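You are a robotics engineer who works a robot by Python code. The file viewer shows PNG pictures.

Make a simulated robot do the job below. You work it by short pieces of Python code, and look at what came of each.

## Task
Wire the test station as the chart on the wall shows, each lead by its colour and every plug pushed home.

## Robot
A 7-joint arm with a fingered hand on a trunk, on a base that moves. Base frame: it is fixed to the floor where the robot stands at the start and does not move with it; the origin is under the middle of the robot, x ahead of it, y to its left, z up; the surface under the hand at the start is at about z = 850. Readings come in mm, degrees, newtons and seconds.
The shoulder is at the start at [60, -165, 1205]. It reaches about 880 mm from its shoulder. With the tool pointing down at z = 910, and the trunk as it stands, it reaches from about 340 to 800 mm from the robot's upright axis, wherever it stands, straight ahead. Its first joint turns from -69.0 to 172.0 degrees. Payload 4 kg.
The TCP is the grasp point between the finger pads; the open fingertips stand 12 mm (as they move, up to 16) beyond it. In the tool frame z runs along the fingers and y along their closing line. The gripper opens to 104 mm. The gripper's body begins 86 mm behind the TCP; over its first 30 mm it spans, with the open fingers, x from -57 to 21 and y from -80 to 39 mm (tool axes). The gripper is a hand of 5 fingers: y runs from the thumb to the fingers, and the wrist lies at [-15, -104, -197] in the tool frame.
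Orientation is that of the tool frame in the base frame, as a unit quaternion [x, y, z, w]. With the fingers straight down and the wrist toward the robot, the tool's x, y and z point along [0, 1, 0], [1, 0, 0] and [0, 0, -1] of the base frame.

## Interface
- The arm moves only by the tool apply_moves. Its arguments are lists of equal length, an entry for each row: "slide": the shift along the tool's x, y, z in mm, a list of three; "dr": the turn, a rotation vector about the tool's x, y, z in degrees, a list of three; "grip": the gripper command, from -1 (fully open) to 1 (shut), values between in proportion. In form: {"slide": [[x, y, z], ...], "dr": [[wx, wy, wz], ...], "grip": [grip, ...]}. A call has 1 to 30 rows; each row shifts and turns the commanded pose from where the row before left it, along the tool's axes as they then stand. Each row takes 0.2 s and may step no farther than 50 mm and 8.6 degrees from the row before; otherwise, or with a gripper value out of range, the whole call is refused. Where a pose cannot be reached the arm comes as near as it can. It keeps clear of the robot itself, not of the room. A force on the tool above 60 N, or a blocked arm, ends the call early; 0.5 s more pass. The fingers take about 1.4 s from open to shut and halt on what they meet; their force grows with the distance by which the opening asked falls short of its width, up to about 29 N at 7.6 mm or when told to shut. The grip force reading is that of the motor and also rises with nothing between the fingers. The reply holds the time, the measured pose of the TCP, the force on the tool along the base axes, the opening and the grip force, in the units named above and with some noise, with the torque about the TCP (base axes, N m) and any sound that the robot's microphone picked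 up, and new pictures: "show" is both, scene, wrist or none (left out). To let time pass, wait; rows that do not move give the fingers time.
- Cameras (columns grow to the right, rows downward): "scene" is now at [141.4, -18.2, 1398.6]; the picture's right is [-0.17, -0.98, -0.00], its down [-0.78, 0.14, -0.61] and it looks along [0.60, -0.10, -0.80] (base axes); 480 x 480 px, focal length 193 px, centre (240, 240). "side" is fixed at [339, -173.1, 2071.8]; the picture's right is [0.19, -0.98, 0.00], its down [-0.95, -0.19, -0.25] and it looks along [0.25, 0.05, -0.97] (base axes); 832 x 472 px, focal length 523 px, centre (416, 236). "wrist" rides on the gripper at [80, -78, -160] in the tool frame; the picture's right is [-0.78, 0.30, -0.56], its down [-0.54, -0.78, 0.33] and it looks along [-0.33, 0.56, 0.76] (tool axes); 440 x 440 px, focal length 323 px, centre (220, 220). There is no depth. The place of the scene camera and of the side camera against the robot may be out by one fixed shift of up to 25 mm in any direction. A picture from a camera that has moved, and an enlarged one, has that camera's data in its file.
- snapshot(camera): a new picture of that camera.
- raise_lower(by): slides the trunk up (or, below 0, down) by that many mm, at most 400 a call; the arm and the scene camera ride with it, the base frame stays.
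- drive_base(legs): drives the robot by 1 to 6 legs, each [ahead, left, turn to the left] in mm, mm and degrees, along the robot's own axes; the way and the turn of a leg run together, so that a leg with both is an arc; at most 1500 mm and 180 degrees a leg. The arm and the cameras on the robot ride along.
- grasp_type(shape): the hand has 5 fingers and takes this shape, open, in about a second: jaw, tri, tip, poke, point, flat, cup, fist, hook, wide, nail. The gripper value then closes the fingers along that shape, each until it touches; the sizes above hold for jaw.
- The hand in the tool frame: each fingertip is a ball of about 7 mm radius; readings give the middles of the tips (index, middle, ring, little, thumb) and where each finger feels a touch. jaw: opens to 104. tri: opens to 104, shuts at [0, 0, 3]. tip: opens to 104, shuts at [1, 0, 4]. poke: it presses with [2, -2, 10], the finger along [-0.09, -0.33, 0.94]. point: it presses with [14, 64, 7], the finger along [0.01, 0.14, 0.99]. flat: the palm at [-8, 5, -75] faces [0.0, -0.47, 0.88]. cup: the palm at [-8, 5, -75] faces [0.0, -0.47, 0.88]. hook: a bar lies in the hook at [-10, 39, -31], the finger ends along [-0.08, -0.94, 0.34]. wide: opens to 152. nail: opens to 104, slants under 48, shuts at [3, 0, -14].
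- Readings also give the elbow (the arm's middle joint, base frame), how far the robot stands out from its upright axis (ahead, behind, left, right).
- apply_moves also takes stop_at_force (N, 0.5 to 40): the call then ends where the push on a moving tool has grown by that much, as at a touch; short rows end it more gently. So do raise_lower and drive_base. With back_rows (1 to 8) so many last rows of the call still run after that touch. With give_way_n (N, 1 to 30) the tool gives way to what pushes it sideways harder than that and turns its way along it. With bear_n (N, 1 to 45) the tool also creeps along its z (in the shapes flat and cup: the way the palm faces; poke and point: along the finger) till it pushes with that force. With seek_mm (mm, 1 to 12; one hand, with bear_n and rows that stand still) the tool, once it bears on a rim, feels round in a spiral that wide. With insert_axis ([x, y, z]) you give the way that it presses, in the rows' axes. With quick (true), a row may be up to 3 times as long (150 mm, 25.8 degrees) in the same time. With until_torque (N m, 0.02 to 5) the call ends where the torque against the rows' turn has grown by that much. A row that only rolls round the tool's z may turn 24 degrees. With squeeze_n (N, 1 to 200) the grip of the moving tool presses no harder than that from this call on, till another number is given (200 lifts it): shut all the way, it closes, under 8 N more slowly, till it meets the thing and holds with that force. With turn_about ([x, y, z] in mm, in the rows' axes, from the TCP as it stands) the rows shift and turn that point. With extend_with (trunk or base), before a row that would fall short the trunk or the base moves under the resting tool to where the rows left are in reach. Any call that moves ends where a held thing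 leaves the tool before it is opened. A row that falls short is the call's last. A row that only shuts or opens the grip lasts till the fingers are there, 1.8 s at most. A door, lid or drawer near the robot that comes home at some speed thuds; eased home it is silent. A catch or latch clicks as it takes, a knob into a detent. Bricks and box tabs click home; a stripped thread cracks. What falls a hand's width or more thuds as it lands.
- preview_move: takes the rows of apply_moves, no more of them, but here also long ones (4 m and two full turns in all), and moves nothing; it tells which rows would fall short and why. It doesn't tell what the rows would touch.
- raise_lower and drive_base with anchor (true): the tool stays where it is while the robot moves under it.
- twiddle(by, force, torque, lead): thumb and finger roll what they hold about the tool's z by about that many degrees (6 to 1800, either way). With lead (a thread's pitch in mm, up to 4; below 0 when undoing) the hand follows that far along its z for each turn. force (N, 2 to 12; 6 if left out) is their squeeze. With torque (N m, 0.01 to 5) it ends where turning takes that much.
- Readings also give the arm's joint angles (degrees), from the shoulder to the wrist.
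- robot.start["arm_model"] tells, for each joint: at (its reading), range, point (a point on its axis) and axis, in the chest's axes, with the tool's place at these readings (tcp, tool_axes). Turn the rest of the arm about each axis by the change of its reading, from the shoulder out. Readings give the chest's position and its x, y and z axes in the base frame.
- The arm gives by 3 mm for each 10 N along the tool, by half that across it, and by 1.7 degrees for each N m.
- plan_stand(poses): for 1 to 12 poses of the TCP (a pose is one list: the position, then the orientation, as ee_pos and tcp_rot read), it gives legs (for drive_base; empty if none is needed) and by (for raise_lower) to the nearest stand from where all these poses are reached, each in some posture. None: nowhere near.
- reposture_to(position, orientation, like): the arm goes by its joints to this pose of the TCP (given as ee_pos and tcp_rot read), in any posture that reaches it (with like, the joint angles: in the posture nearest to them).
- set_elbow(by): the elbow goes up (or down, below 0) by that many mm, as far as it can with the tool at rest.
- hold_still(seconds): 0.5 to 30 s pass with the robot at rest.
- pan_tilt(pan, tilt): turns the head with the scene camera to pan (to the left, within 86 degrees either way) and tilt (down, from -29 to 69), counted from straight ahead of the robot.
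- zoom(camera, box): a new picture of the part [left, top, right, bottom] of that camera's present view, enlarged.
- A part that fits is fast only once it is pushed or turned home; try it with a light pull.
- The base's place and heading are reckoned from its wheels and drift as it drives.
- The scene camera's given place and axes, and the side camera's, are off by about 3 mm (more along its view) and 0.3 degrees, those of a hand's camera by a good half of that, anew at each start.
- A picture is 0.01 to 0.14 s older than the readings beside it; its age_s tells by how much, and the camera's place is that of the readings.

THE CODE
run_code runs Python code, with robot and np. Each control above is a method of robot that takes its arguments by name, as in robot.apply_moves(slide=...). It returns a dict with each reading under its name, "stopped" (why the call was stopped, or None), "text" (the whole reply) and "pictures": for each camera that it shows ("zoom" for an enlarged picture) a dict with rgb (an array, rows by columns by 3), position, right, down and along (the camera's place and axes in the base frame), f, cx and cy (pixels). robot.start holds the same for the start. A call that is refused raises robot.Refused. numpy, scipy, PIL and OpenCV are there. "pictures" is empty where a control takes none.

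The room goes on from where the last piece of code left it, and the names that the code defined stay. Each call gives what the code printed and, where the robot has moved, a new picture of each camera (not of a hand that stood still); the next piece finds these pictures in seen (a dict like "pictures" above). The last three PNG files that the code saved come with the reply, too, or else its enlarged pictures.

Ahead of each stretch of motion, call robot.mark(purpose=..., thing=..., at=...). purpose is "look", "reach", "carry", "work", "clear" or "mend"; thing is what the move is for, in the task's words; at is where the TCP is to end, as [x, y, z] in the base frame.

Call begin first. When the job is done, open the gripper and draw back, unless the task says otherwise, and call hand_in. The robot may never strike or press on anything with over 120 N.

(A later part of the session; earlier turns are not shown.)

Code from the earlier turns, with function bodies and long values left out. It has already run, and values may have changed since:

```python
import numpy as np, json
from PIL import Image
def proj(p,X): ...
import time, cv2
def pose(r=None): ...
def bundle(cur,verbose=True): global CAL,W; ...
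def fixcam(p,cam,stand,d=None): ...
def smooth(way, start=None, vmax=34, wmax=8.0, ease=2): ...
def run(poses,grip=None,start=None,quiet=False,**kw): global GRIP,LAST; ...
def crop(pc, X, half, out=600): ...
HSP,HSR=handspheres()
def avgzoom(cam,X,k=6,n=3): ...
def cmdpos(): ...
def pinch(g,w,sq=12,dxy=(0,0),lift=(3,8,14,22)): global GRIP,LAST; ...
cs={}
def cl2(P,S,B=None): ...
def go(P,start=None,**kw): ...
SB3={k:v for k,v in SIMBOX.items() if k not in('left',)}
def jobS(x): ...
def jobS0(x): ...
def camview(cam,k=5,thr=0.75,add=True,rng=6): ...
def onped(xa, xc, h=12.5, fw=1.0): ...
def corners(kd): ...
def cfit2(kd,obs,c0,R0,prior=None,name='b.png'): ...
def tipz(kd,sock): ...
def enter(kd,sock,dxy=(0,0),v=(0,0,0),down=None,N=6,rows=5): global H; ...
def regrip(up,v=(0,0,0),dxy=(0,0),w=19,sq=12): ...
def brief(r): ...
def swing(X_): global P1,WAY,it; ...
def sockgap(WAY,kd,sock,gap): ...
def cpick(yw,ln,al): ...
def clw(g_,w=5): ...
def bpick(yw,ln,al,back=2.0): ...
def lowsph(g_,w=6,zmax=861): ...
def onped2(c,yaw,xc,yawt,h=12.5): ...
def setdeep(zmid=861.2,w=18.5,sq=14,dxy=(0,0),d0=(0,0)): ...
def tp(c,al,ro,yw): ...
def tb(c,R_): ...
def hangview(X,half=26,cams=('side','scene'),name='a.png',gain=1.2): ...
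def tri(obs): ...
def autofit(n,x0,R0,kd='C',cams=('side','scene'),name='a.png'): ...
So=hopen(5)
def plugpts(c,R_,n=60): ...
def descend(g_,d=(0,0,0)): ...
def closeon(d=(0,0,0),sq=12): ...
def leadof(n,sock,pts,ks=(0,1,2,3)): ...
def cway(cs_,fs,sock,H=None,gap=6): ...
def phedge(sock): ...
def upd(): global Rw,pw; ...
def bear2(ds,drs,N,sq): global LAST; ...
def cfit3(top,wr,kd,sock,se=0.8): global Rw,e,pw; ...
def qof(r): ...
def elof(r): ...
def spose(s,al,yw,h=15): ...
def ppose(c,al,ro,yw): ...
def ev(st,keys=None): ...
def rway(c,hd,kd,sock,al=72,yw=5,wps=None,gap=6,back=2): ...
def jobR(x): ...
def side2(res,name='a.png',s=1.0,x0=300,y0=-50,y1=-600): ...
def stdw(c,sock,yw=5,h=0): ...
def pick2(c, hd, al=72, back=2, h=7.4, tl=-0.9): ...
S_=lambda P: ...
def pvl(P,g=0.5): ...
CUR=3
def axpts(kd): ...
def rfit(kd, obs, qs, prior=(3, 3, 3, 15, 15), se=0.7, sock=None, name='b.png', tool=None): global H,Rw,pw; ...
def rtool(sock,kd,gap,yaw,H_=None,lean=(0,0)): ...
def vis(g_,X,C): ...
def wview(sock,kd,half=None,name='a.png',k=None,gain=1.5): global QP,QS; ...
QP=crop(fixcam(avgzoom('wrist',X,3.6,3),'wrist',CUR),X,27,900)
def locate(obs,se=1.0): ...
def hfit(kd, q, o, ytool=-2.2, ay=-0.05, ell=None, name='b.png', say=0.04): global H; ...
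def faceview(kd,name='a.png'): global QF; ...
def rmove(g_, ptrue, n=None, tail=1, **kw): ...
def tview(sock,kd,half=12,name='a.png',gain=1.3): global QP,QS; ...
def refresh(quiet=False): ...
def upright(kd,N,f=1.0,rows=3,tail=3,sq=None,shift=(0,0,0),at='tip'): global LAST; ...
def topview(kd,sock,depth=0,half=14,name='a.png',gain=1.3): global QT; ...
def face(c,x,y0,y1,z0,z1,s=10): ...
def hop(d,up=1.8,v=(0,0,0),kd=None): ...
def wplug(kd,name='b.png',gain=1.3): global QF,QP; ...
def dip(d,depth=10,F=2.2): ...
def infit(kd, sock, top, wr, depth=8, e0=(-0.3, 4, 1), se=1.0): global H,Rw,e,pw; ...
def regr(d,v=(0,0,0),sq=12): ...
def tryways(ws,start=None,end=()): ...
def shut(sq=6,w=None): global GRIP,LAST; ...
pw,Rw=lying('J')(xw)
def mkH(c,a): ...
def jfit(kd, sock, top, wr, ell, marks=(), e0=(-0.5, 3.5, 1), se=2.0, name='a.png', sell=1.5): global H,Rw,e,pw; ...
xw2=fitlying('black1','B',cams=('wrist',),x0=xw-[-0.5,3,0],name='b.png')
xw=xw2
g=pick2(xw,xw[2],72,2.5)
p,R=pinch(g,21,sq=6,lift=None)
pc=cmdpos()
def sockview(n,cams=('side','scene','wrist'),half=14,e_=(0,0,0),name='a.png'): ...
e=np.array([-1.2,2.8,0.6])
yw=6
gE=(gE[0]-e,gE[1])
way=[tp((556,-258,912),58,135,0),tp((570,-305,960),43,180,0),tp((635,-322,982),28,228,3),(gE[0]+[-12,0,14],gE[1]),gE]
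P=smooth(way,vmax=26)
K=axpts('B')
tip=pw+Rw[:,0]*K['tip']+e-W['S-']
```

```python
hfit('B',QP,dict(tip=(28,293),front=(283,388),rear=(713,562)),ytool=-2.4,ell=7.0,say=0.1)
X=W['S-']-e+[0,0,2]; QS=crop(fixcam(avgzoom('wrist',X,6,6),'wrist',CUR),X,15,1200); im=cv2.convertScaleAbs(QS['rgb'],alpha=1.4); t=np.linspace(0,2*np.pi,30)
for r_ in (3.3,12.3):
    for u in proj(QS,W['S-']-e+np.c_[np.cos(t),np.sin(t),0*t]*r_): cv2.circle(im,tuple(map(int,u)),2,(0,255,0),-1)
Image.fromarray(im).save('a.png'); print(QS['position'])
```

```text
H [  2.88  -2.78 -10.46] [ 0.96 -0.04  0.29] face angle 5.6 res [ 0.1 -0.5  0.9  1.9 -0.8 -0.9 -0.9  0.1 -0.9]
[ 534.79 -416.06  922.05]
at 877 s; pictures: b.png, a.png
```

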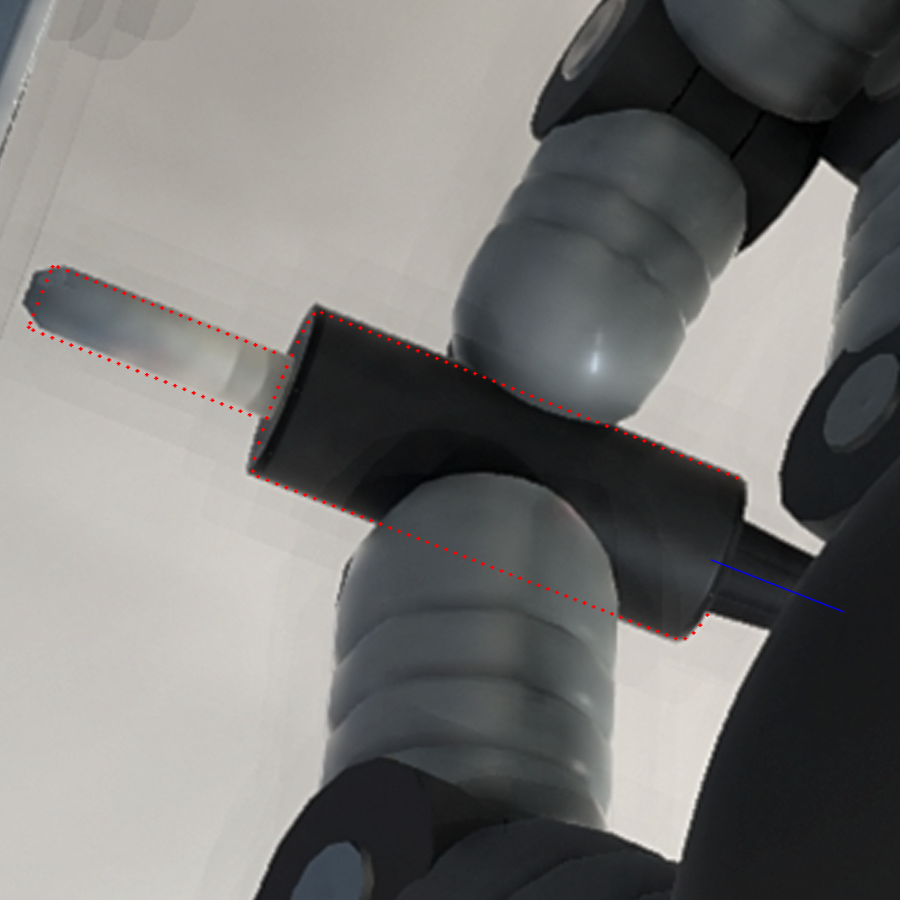

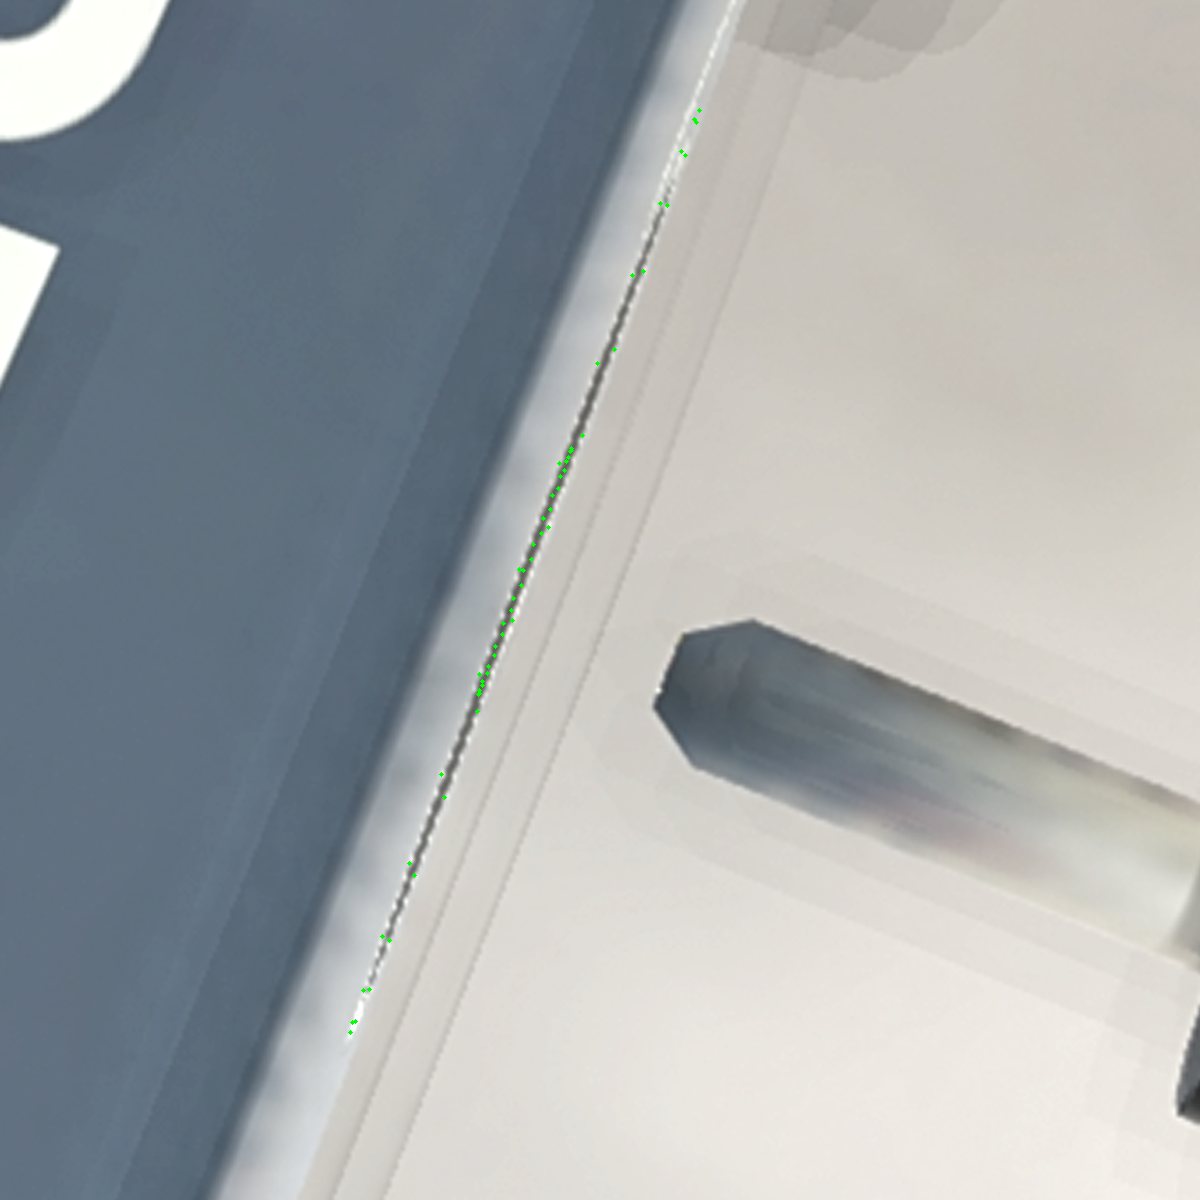

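```python
tip=jfit('B','S-',dict(rear=(468,364)),dict(tip=(28,293),front=(283,388),rear=(713,562)),7.0,[(QS,W['S-'],(523,579))],e0=e.copy(),se=1.5); print(pose()[0],cmdpos())
```

```text
tip-sock [2.1 0.  4.2] lean [-1.1  0.3] e [-0.2  3.7  0.6] in tool [  3.02  -2.79 -10.75] [ 0.96 -0.05  0.28] res [ 0.3 -0.1 -0.2 -0.4  0.8  1.2 -0.5 -1.7 -0.   0.3  0.7  0.6 -0.  -0.4]
[ 706.03 -317.45  954.15] [ 707.08 -316.47  954.33]
at 877 s; pictures: scene, wrist, side
```

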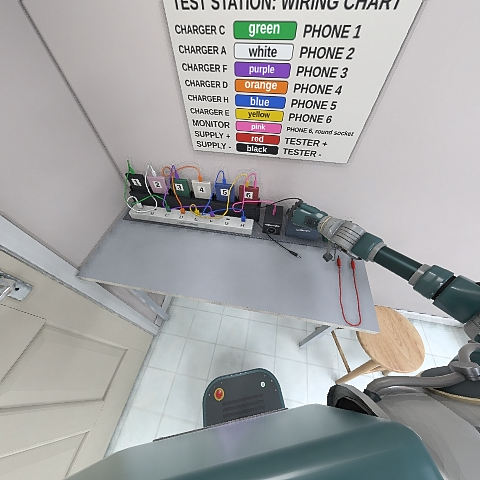

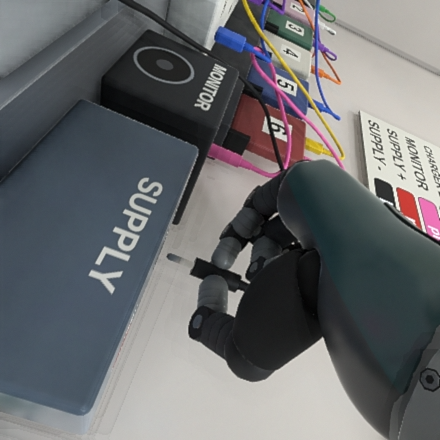

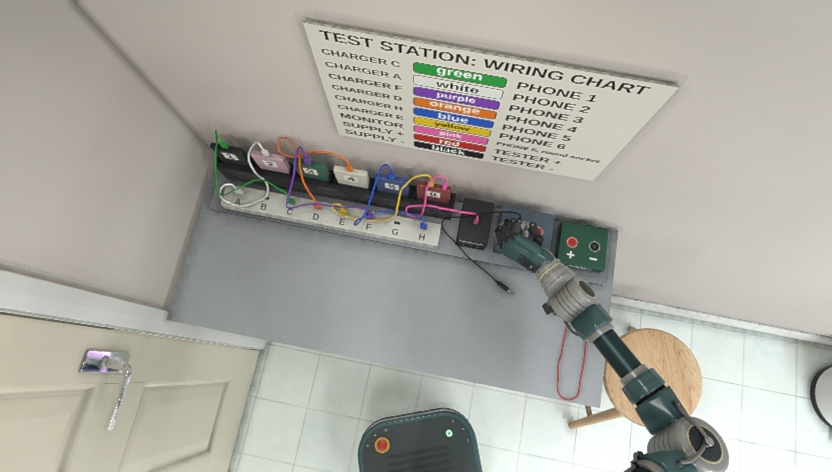

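```python
robot.mark(purpose='work',thing='black plug into SUPPLY -',at=[704,-317,934])
p0=pose()[0]; r=dip((-2.2,0),depth=15,F=2.2); print(pose()[0]-p0)
tip=pw+Rw[:,0]*K['tip']+e-W['S-']; print('tip-sock',tip)
wplug('B'); topview('B','S-',-tip[2])
```

```text
t 879.6 p [703.9, -316.6, 944.0] F [0.5, 0.1, 0.0] T [-0.04, 0.01, 0.01] w 4.1 ff 5.4 q [18, 63, -42, 93, -143, -6, 127] el [296, -632, 1118]
   > touch: [[1.7, 2.0, -10.3], -, -, -, [2.1, -7.0, -12.7]]
   > joints allow a turn about the tool's z of: [180.0, -200.0]
   > stopped in row 10: the force on the tool changed by as much as was asked; the commanded pose now lies on the row's line, as far along as the tool got
   tips [4.0, 8.5, -13.4] [2.5, -12.8, -15.1]
   err [0.07 0.85 4.35] [0.04 0.14 0.04]
went 10.002970143329321
[  0.03   0.61 -10.  ]
tip-sock [ 2.07  0.58 -5.78]
at 880 s; pictures: scene, wrist, side, b.png, a.png
```

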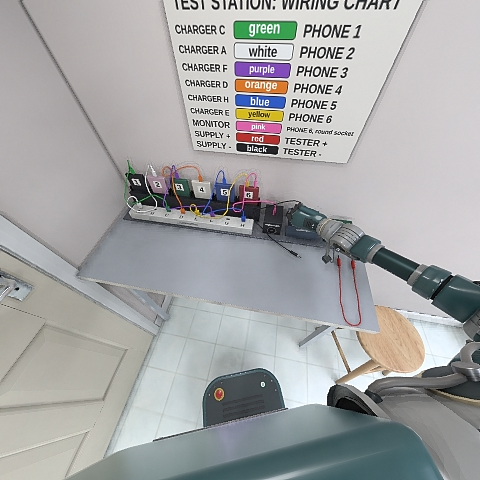

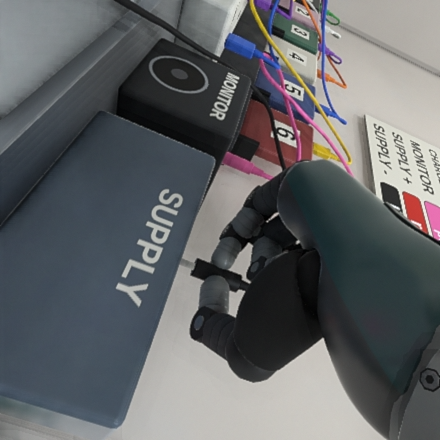

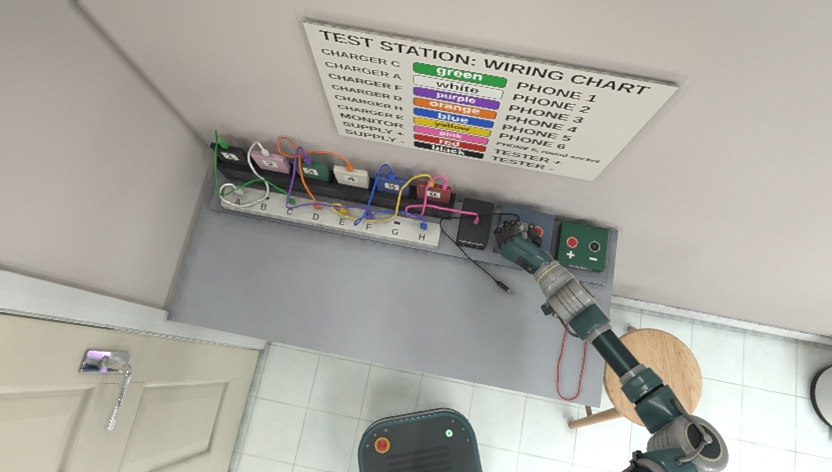

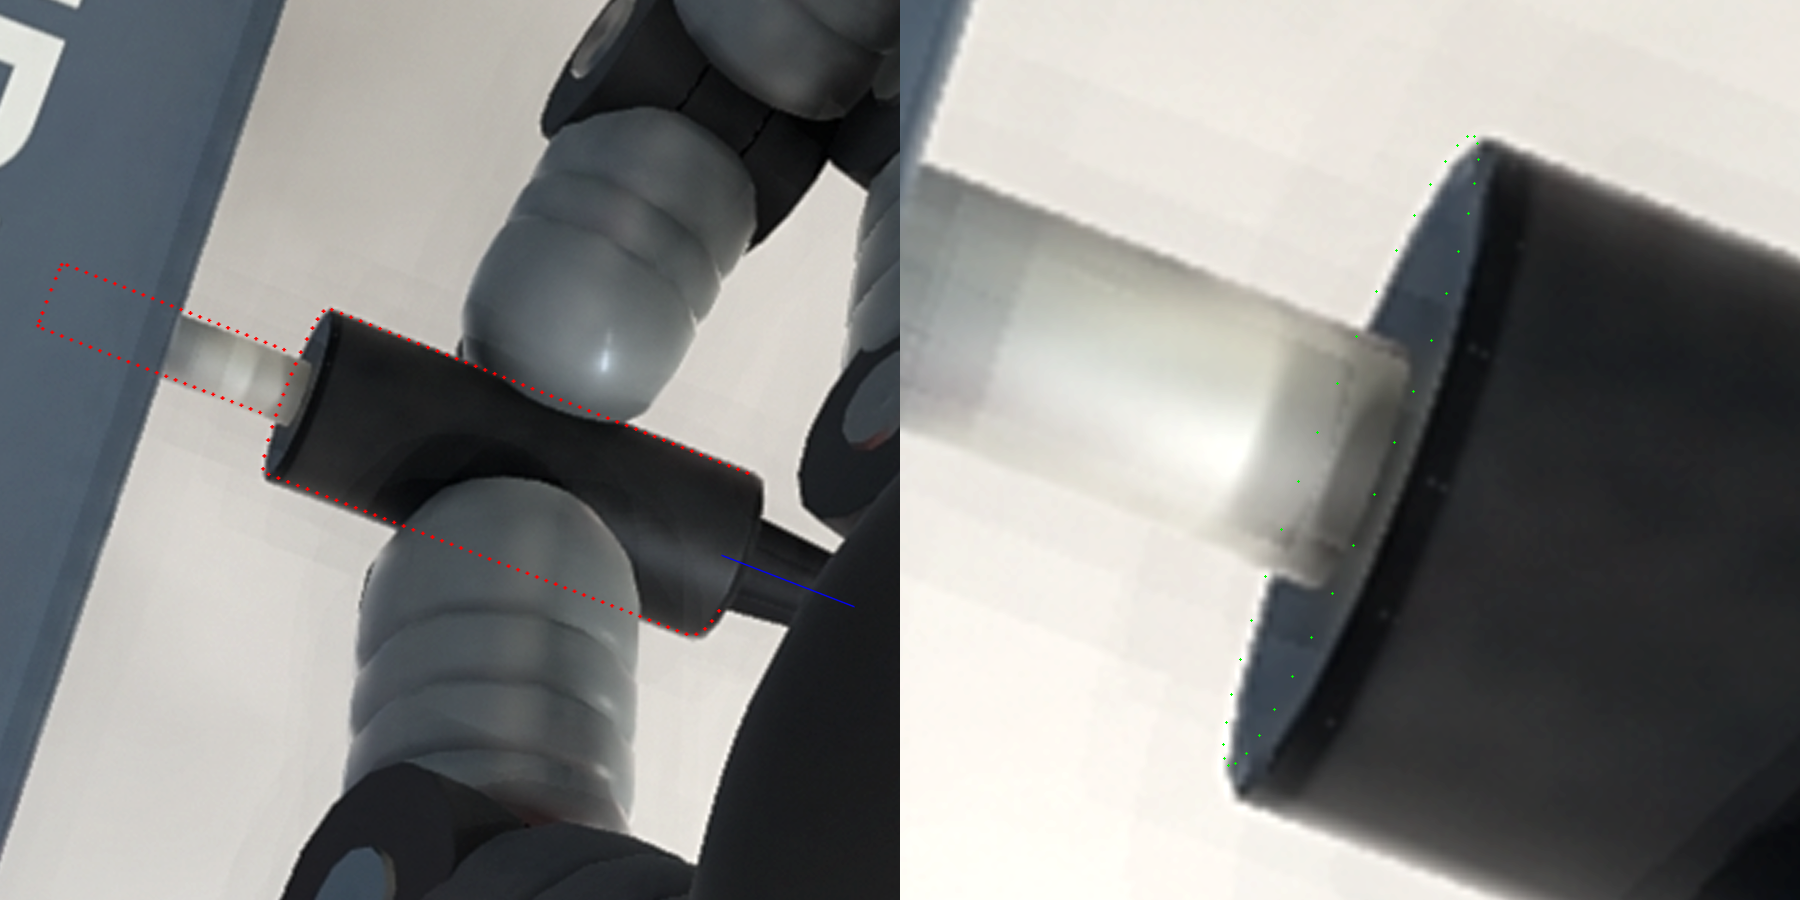

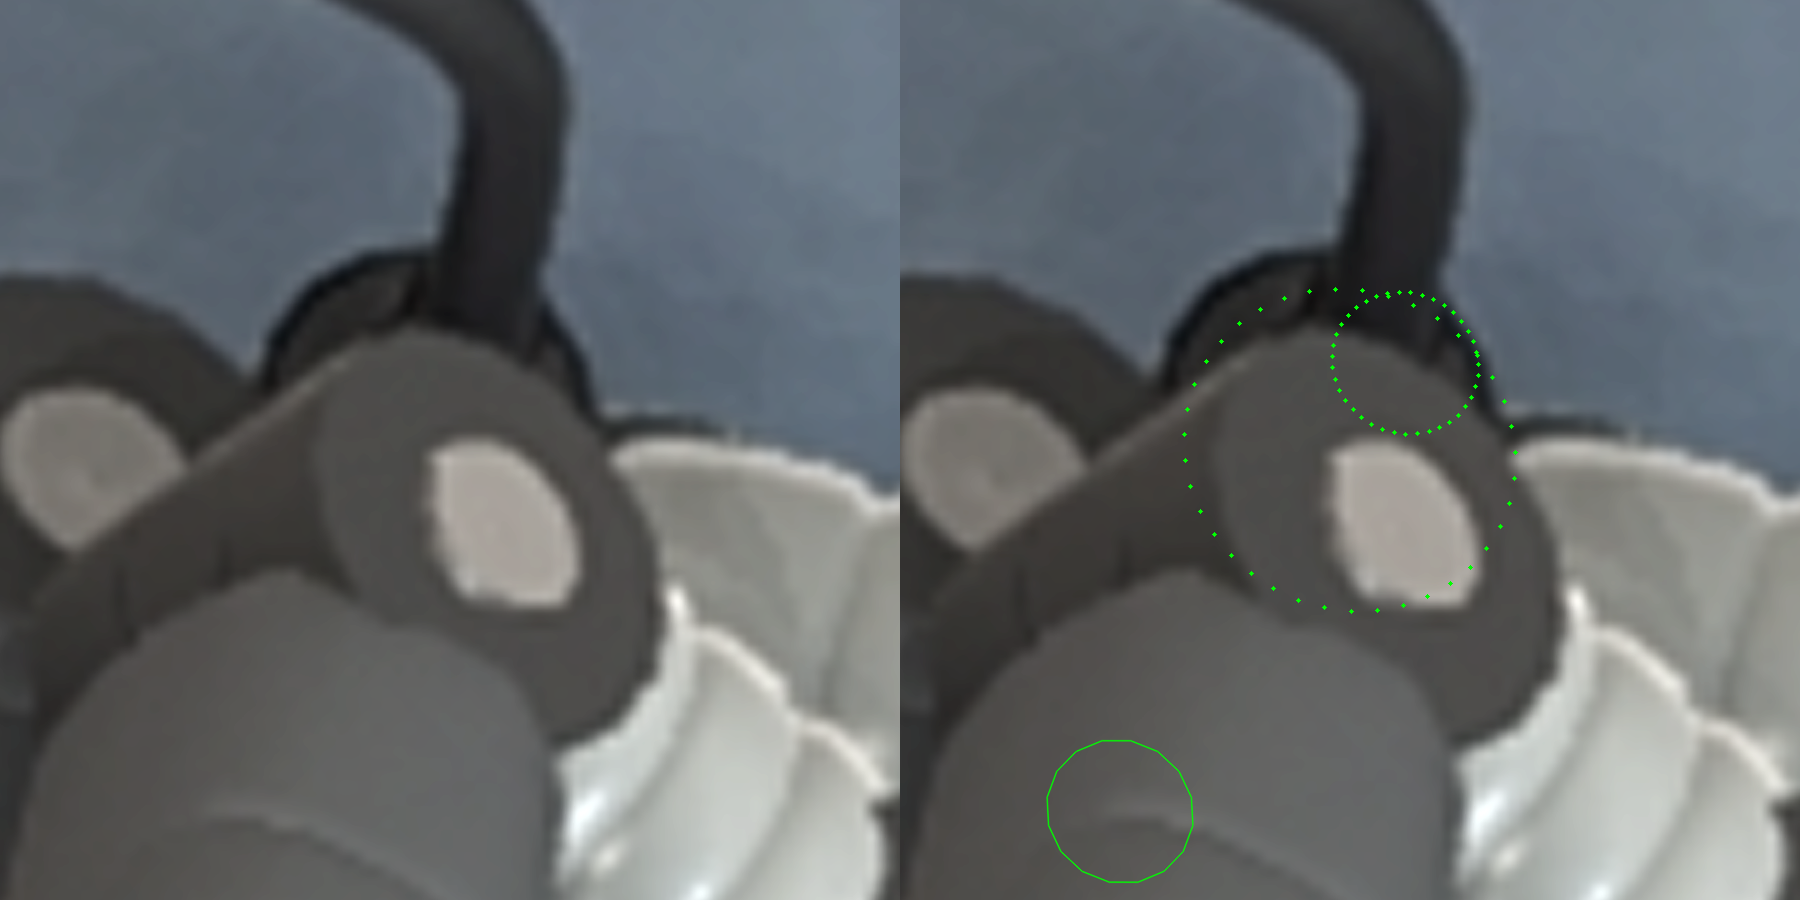

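```python
p0=pose()[0]
r=bear2([(-0.7,-0.35,0),(-0.6,-0.3,0)]+[(0,0,0)]*6,[(0,0,0)]*8,6,14); refresh(); upd(); print(pose()[0]-p0)
tip=pw+Rw[:,0]*K['tip']+e-W['S-']; print('tip-sock',tip)
wplug('B'); topview('B','S-',-tip[2])
```

```text
t 881.6 p [702.9, -317.1, 938.0] F [-0.1, -0.8, 5.1] T [-0.04, 0.05, -0.01] w 4.0 ff 14.2 q [18, 62, -42, 92, -143, -7, 127] el [297, -630, 1115]
   > mean force: [0.1, -0.8, 3.61]
   > touch: [[2.3, 3.0, -11.1], -, -, -, [4.1, -6.5, -10.8]]
   > joints allow a turn about the tool's z of: [190.0, -200.0]
   tips [4.0, 8.5, -13.4] [2.6, -12.2, -15.7]
went 6.149371331363682
pose moved [ 1.4 -0.1  0.4] [ 0.05 -0.07 -0.16]
[-1.73 -0.32 -5.76]
tip-sock [  0.44   0.31 -11.59]
at 882 s; pictures: scene, wrist, side, b.png, a.png
```

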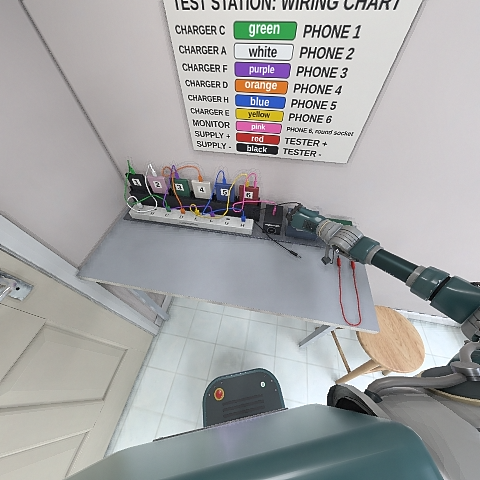

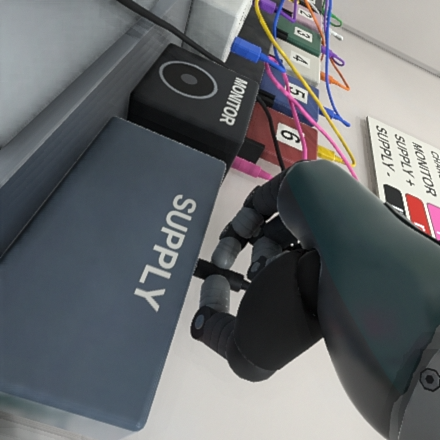

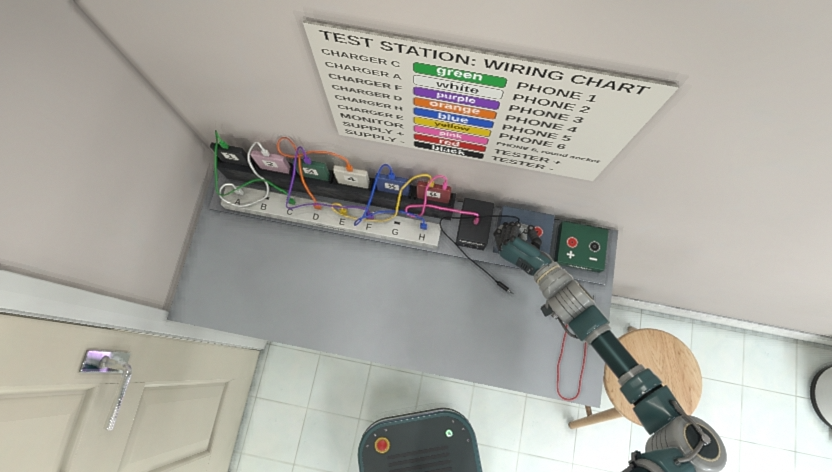

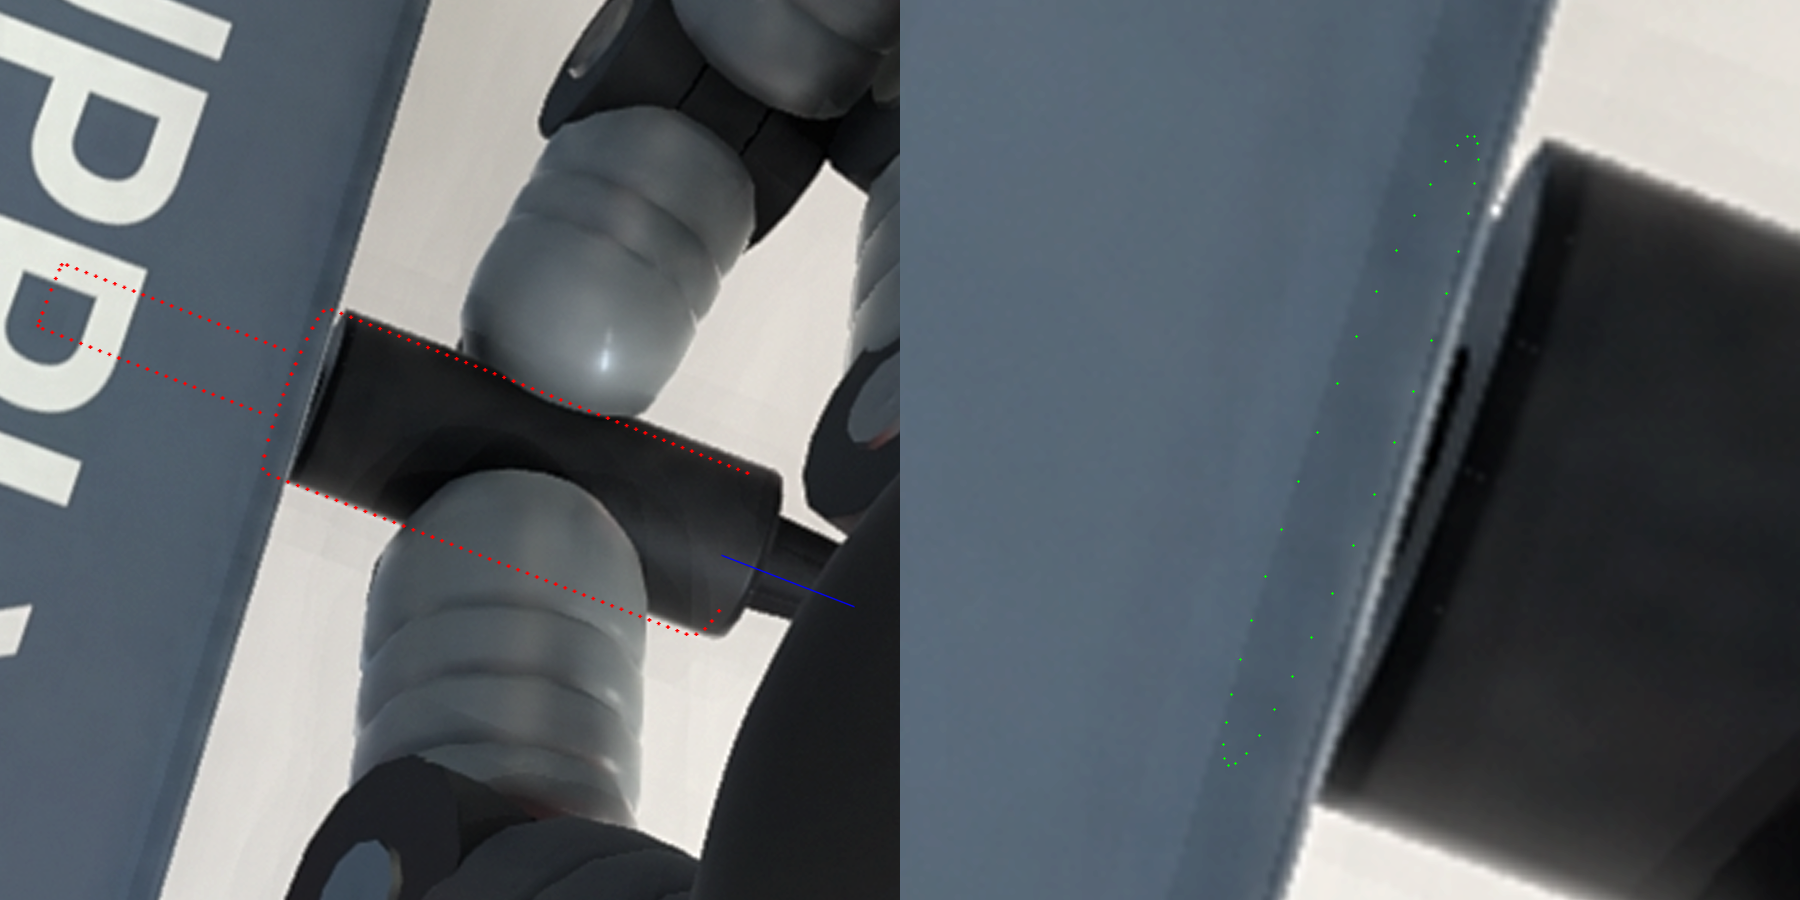

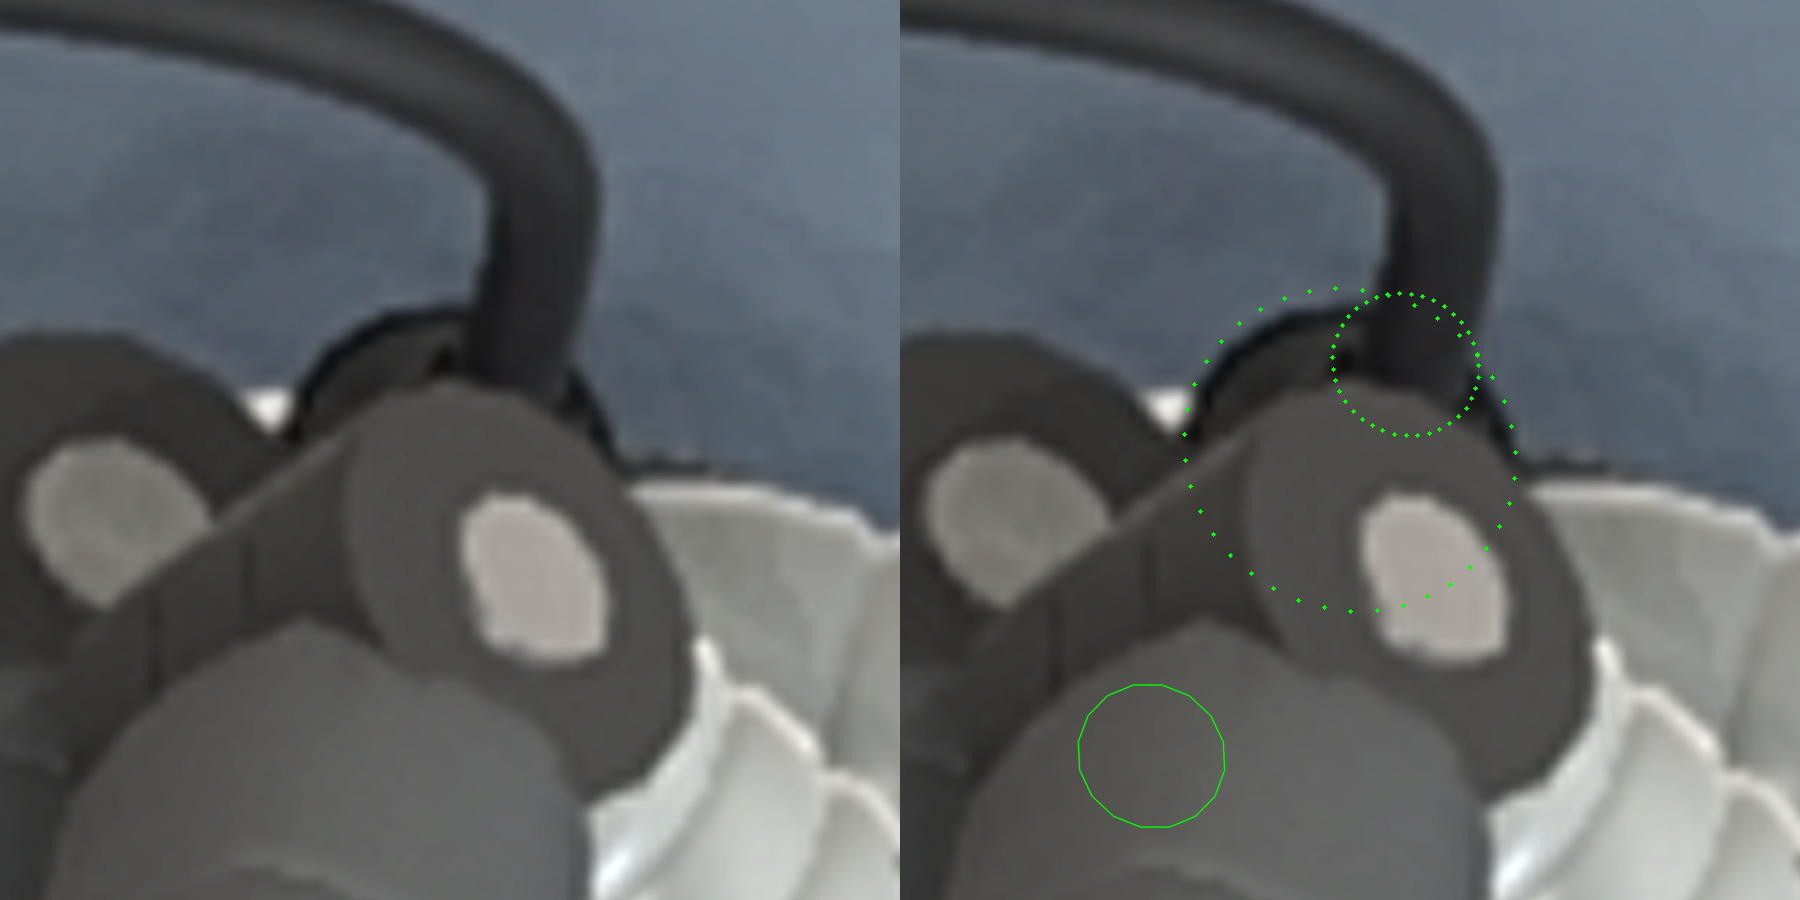

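```python
p0=pose()[0]
r=bear2([(0,-0.15,0)]+[(0,0,0)]*7,[(0,0,0)]*8,11,18); refresh(); upd(); print(pose()[0]-p0)
tip=pw+Rw[:,0]*K['tip']+e-W['S-']; print('tip-sock',tip)
wplug('B'); topview('B','S-',16.3)
```

```text
t 883.5 p [704.8, -316.9, 934.6] F [0.3, -1.4, 10.3] T [-0.03, 0.07, 0.01] w 3.3 ff 17.4 q [18, 62, -42, 92, -143, -8, 126] el [296, -631, 1113]
   > mean force: [0.01, -1.0, 8.63]
   > touch: [[2.0, 3.2, -11.3], -, -, -, [4.0, -6.7, -11.0]]
   > joints allow a turn about the tool's z of: [190.0, -200.0]
   tips [4.0, 8.5, -13.4] [2.6, -11.9, -15.2]
went 3.786617101271986
pose moved [-1.7 -0.3 -0.1] [-0.09 -0.17 -0.16]
[-1.21 -0.06 -3.89]
tip-sock [ -0.63   0.3  -15.53]
at 884 s; pictures: scene, wrist, side, b.png, a.png
```

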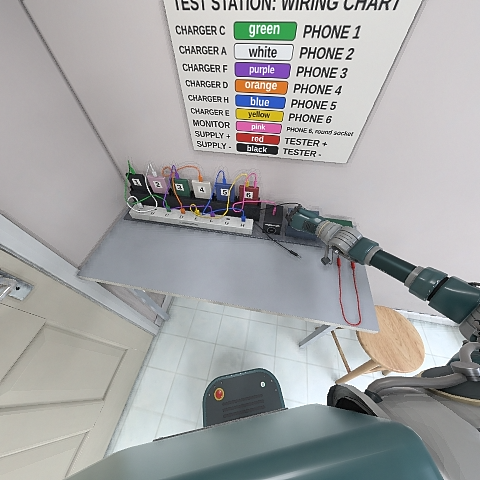

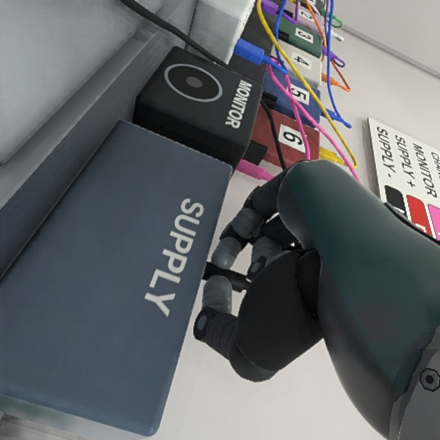

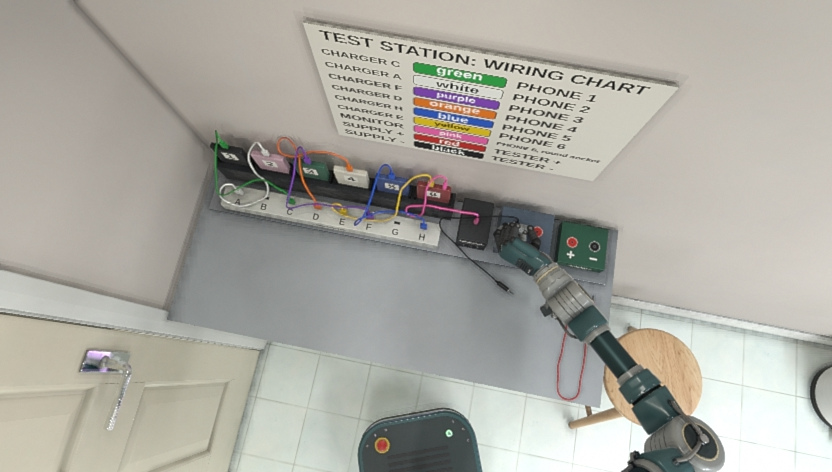

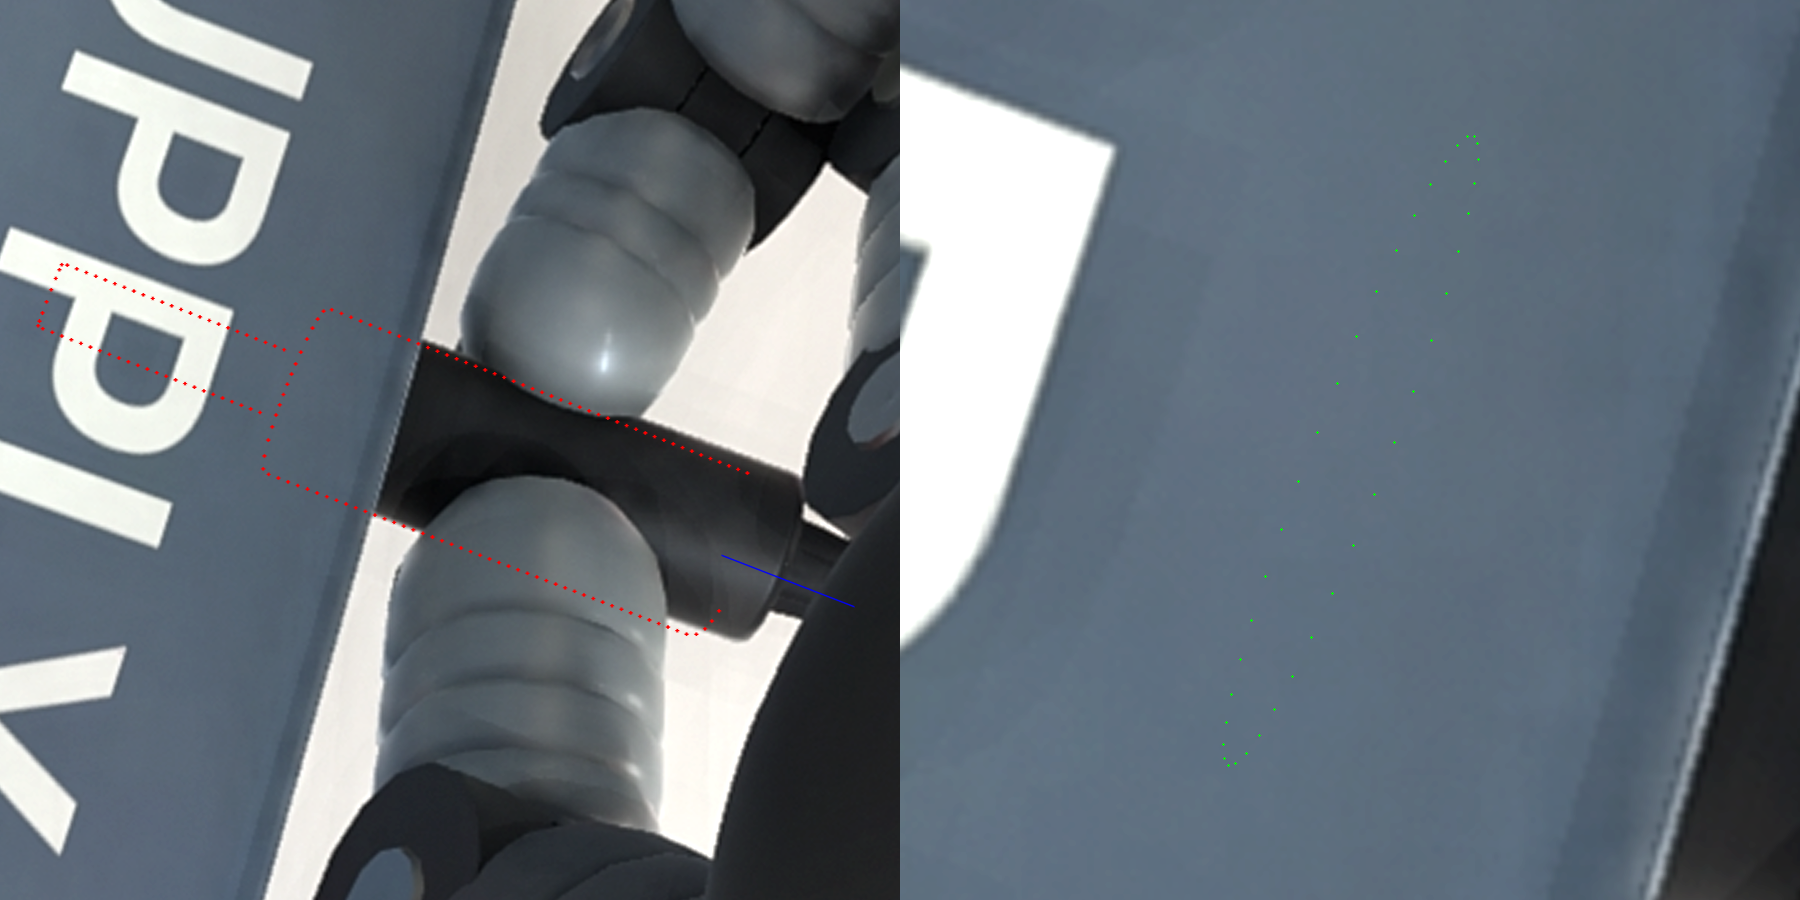

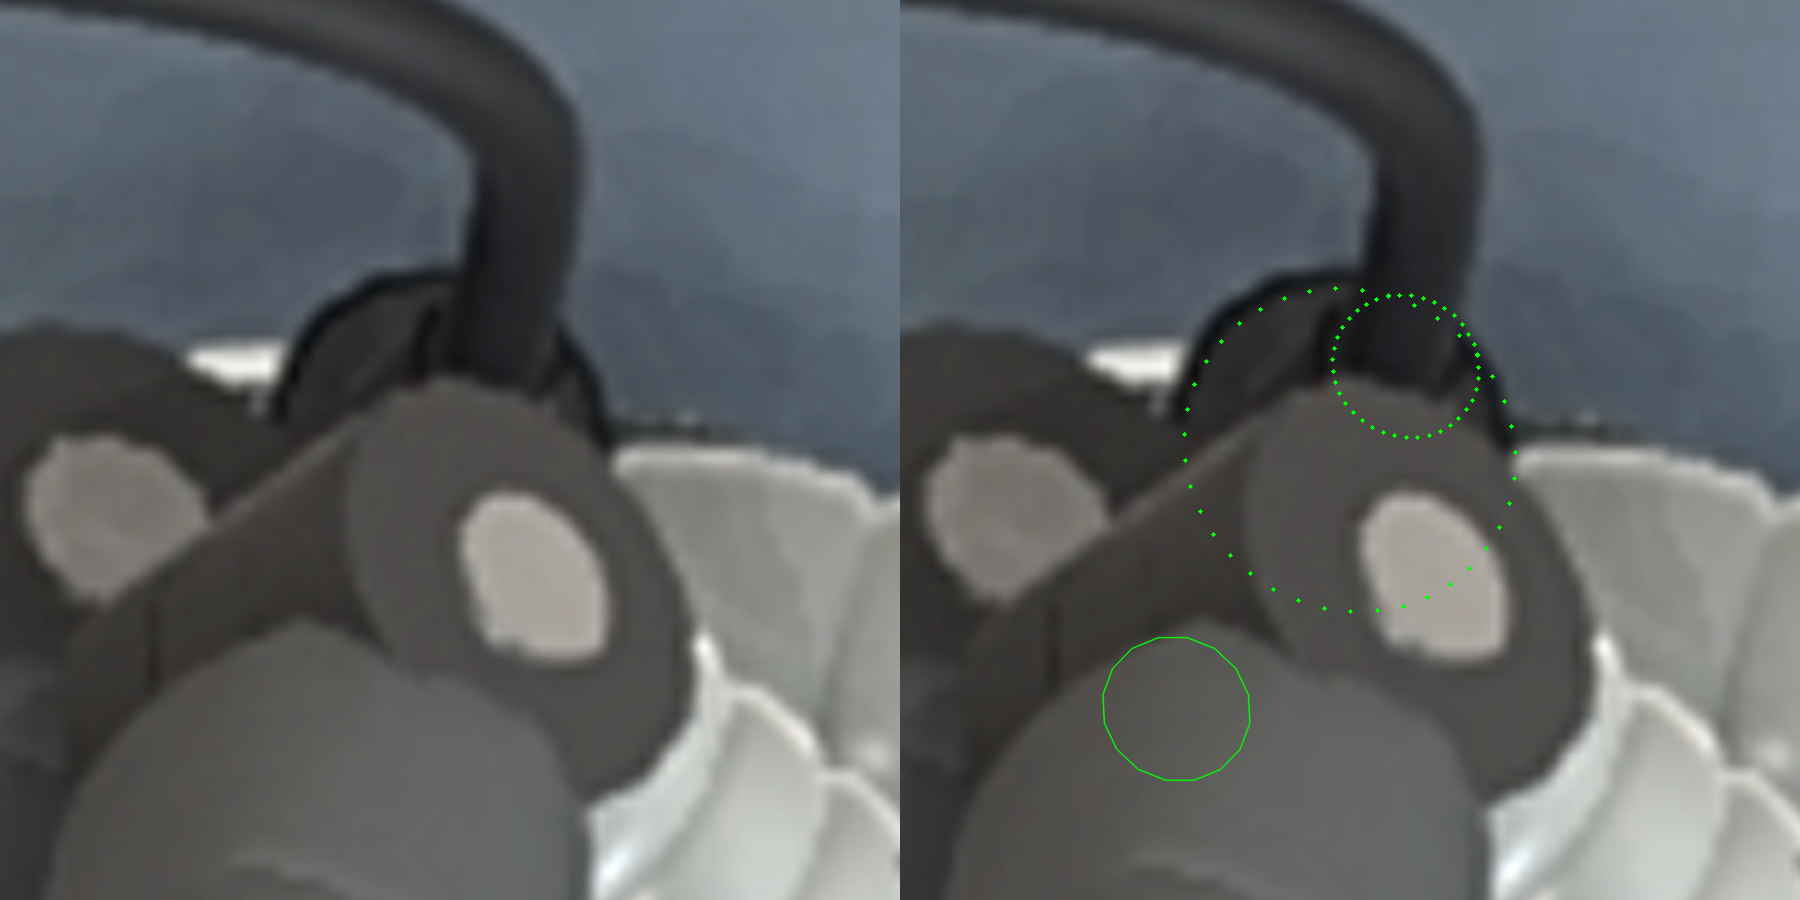

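```python
p0=pose()[0]
r=bear2([(0.0,-0.25,0)]+[(0,0,0)]*6,[(0,0,0)]*7,16,23); refresh(); upd(); print(pose()[0]-p0)
tip=pw+Rw[:,0]*K['tip']+e-W['S-']; print('tip-sock',tip)
wplug('B'); topview('B','S-',16.3)
```

```text
t 885.1 p [704.2, -316.9, 930.4] F [0.8, -1.4, 16.5] T [-0.09, 0.18, 0.02] w 3.3 ff 22.6 q [18, 61, -43, 90, -143, -8, 126] el [296, -629, 1112]
   > mean force: [0.43, -1.59, 12.82]
   > touch: [[1.6, 3.6, -9.7], -, -, -, [3.5, -7.7, -9.5]]
   > joints allow a turn about the tool's z of: [200.0, -200.0]
   > heard: snap
   tips [4.0, 8.5, -13.4] [1.5, -12.8, -17.0]
went 4.098447138413235
pose moved [-0.3  0.6  0. ] [-0.05 -0.04 -0.  ]
[ 0.77  0.91 -4.05]
tip-sock [  0.22   1.22 -19.61]
at 885 s; pictures: scene, wrist, side, b.png, a.png
```

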